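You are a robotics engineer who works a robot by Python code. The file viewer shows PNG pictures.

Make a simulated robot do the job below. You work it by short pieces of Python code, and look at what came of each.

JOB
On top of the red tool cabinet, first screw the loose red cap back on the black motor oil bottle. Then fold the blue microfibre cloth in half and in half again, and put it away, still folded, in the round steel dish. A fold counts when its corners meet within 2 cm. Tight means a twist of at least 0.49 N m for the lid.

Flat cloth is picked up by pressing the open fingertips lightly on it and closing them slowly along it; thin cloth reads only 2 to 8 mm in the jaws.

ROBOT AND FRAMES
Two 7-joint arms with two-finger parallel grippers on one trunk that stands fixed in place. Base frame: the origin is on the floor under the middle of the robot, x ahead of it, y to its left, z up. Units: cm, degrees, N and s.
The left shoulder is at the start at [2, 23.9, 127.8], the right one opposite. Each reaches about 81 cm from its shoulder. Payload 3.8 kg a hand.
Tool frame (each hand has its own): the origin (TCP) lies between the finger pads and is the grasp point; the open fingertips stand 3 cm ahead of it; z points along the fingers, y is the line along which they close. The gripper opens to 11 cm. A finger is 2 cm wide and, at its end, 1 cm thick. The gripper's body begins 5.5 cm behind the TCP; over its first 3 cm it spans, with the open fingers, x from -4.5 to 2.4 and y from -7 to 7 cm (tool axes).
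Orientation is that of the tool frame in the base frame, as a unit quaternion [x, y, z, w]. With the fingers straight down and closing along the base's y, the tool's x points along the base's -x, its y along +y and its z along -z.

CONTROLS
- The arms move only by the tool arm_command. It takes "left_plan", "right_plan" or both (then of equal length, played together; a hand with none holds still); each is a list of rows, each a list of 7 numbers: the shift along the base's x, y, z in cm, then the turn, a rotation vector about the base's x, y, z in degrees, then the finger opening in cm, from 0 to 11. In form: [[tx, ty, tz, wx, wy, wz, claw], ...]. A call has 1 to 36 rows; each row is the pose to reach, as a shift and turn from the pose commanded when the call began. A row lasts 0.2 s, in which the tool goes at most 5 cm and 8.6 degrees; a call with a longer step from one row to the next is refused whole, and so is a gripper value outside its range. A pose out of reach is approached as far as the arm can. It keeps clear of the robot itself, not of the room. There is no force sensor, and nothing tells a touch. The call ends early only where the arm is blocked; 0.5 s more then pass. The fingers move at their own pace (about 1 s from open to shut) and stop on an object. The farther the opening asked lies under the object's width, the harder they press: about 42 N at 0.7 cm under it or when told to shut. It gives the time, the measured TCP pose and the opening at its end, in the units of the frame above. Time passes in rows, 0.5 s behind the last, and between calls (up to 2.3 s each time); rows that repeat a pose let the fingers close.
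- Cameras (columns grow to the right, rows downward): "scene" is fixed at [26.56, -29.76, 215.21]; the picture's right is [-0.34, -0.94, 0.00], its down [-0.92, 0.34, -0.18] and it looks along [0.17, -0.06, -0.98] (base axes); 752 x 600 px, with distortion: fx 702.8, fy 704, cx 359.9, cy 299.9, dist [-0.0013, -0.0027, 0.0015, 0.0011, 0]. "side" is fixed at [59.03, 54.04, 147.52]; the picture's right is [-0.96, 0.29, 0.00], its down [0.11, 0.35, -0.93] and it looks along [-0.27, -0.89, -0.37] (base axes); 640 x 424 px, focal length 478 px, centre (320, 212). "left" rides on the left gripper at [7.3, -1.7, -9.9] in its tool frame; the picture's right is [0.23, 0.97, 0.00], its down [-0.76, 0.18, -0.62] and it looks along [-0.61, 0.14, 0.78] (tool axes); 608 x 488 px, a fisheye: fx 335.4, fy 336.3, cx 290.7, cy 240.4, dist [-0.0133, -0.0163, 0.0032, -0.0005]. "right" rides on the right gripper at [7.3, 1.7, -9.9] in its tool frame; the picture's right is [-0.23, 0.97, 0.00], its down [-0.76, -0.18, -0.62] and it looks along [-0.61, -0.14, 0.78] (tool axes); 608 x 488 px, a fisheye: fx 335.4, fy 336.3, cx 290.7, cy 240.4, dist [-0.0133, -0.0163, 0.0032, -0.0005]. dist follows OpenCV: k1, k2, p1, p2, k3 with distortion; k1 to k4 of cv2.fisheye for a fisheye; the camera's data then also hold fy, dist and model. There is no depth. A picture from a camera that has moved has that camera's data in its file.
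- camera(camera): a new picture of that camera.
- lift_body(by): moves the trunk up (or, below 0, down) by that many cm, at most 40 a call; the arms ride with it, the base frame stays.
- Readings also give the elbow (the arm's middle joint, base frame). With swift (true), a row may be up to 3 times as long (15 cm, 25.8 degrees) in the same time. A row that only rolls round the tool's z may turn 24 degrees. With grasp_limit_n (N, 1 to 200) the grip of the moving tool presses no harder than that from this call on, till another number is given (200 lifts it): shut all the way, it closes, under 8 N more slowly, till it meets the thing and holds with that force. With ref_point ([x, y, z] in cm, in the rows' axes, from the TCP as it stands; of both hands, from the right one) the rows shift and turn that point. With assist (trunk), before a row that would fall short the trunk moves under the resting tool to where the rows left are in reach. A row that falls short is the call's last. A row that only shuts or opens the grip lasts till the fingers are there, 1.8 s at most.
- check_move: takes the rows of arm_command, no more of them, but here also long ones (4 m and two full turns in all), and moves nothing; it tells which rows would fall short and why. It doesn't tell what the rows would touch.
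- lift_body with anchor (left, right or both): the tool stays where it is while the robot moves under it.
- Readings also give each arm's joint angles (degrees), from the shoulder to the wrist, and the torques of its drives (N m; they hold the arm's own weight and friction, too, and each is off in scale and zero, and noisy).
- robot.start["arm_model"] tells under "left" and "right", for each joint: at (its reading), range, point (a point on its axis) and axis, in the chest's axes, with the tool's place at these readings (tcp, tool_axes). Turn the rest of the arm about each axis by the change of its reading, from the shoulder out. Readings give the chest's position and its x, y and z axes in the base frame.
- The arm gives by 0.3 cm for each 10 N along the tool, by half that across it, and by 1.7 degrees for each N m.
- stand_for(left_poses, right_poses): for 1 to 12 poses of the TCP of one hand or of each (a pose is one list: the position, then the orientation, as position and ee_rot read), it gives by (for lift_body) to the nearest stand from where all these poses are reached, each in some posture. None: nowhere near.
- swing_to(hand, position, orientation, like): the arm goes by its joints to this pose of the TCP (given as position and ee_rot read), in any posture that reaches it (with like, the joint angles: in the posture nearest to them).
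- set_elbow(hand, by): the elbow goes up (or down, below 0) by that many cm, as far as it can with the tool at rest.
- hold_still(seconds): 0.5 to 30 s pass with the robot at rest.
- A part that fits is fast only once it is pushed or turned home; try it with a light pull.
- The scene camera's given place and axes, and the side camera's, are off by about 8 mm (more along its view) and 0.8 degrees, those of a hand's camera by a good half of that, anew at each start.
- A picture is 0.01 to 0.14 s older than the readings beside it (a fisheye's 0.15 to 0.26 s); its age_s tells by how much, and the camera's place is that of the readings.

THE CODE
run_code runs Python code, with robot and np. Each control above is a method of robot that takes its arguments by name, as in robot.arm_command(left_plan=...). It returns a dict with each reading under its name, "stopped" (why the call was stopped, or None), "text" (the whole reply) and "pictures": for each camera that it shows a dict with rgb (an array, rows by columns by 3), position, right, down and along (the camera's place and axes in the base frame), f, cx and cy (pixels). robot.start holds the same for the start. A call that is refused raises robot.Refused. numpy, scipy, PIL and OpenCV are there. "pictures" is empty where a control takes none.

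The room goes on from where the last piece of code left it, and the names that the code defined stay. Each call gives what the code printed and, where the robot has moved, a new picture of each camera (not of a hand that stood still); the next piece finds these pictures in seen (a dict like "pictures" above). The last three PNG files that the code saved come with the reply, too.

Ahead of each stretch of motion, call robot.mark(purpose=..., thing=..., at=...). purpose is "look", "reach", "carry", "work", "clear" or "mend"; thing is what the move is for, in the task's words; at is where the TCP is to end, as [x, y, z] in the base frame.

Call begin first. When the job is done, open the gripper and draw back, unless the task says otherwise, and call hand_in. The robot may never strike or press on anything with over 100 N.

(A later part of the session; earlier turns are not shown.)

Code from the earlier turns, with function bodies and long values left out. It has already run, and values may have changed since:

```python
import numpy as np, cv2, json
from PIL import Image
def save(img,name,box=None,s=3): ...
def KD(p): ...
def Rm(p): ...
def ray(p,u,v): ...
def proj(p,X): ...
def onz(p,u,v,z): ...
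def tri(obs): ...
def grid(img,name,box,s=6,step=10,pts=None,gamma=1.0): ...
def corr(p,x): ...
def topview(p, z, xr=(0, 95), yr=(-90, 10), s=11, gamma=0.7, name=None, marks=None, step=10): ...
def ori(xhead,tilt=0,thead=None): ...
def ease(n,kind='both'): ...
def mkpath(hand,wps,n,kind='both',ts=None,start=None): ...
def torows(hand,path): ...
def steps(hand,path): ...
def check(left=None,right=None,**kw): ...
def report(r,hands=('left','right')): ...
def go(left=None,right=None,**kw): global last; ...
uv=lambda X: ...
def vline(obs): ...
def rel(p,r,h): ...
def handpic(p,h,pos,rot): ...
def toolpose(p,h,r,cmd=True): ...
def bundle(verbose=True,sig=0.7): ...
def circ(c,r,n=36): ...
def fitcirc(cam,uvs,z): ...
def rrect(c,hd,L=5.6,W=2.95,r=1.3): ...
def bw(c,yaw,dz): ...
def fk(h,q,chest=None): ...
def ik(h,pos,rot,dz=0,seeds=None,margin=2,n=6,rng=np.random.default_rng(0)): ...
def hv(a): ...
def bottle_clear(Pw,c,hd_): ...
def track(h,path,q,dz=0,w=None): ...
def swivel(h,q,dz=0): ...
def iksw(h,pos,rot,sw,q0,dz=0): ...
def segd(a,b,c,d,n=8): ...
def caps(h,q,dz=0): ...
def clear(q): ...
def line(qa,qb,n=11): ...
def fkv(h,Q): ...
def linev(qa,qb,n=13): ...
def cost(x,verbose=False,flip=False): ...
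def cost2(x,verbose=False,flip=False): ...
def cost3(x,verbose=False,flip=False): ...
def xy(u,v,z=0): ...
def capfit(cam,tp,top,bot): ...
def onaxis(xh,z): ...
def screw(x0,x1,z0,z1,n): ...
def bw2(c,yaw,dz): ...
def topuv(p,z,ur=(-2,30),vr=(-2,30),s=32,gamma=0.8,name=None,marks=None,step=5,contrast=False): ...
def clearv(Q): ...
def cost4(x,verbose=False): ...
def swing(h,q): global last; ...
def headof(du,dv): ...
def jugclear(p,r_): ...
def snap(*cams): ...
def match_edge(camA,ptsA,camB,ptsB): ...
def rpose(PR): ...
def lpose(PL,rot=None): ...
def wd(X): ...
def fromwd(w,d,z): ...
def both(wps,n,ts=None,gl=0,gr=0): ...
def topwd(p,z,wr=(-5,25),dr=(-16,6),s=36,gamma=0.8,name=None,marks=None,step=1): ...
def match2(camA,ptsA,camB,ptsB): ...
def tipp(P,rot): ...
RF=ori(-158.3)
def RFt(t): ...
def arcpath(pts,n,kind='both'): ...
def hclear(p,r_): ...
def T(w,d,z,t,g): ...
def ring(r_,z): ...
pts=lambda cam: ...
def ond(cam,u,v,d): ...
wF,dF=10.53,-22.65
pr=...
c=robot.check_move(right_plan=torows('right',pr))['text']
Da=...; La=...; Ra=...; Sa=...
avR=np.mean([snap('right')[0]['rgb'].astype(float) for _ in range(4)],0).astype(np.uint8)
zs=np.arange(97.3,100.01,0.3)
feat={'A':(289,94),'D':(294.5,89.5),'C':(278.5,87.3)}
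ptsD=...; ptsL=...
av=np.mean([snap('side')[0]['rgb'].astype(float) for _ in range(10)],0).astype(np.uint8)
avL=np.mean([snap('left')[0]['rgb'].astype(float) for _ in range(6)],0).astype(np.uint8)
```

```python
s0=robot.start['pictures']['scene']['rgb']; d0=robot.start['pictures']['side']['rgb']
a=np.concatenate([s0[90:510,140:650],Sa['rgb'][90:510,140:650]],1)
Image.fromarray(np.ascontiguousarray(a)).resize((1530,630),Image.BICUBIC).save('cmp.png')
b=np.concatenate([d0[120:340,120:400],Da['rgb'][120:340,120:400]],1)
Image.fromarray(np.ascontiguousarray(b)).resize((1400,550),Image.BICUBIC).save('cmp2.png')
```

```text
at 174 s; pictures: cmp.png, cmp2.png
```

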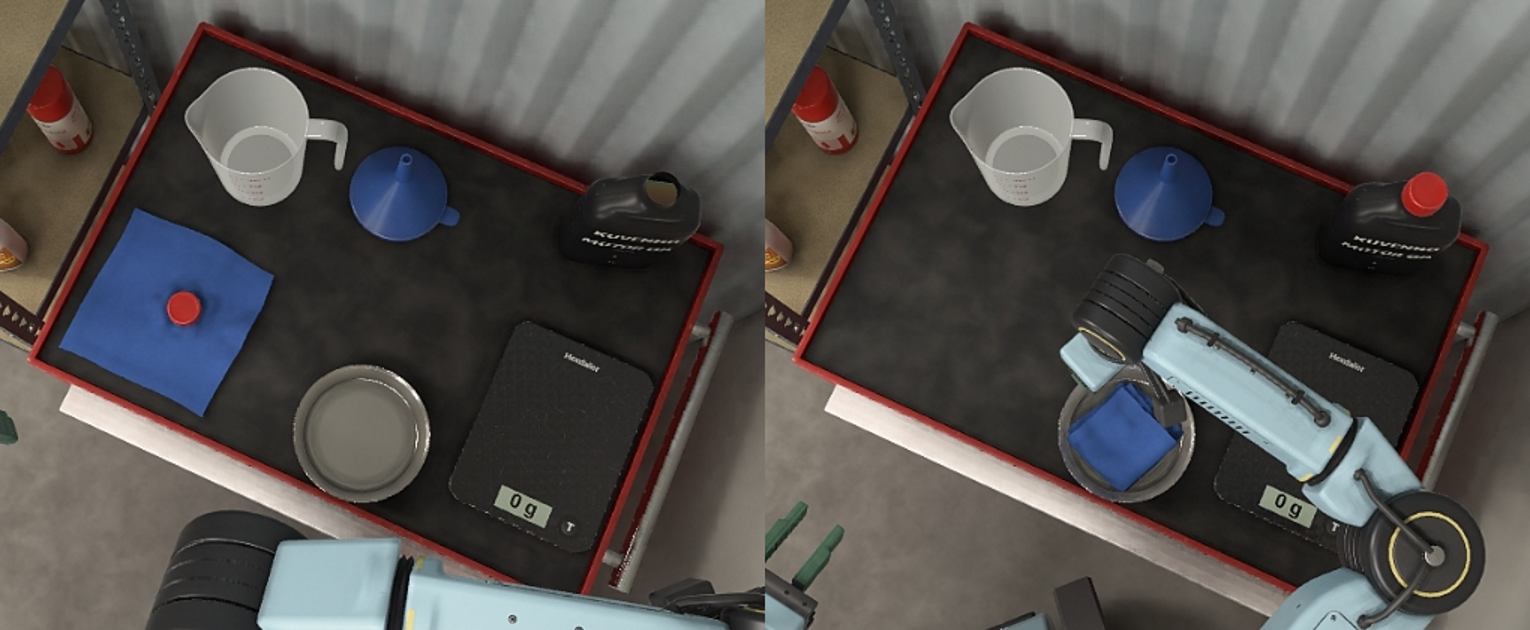

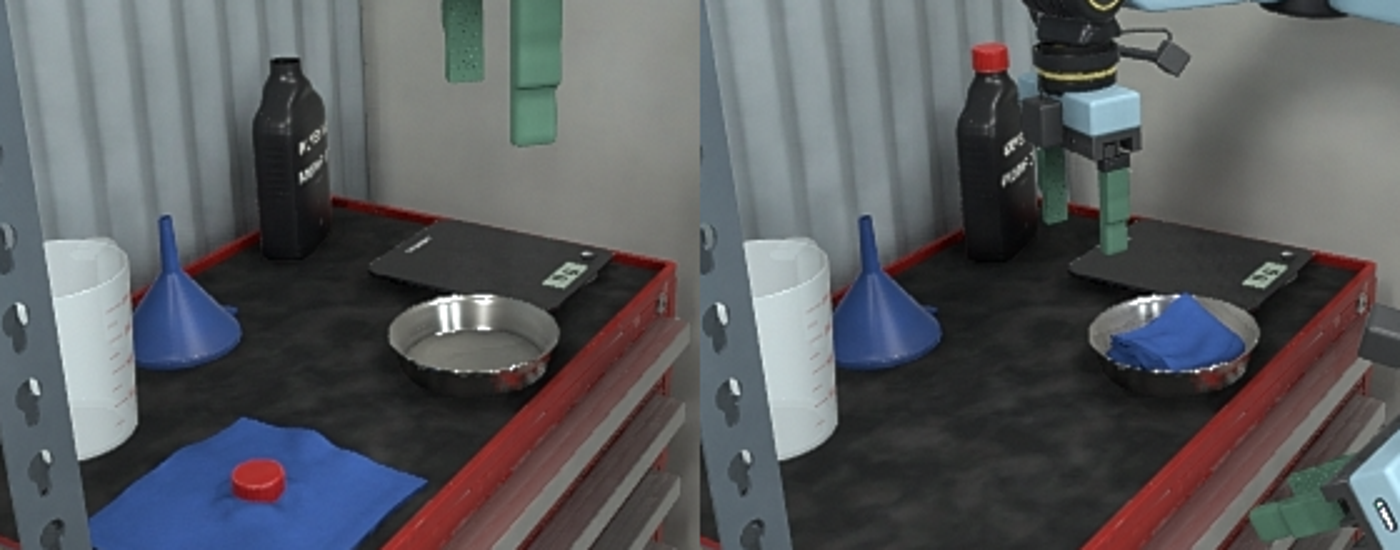

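Request:
hand_in()

```text
Handed in.
```

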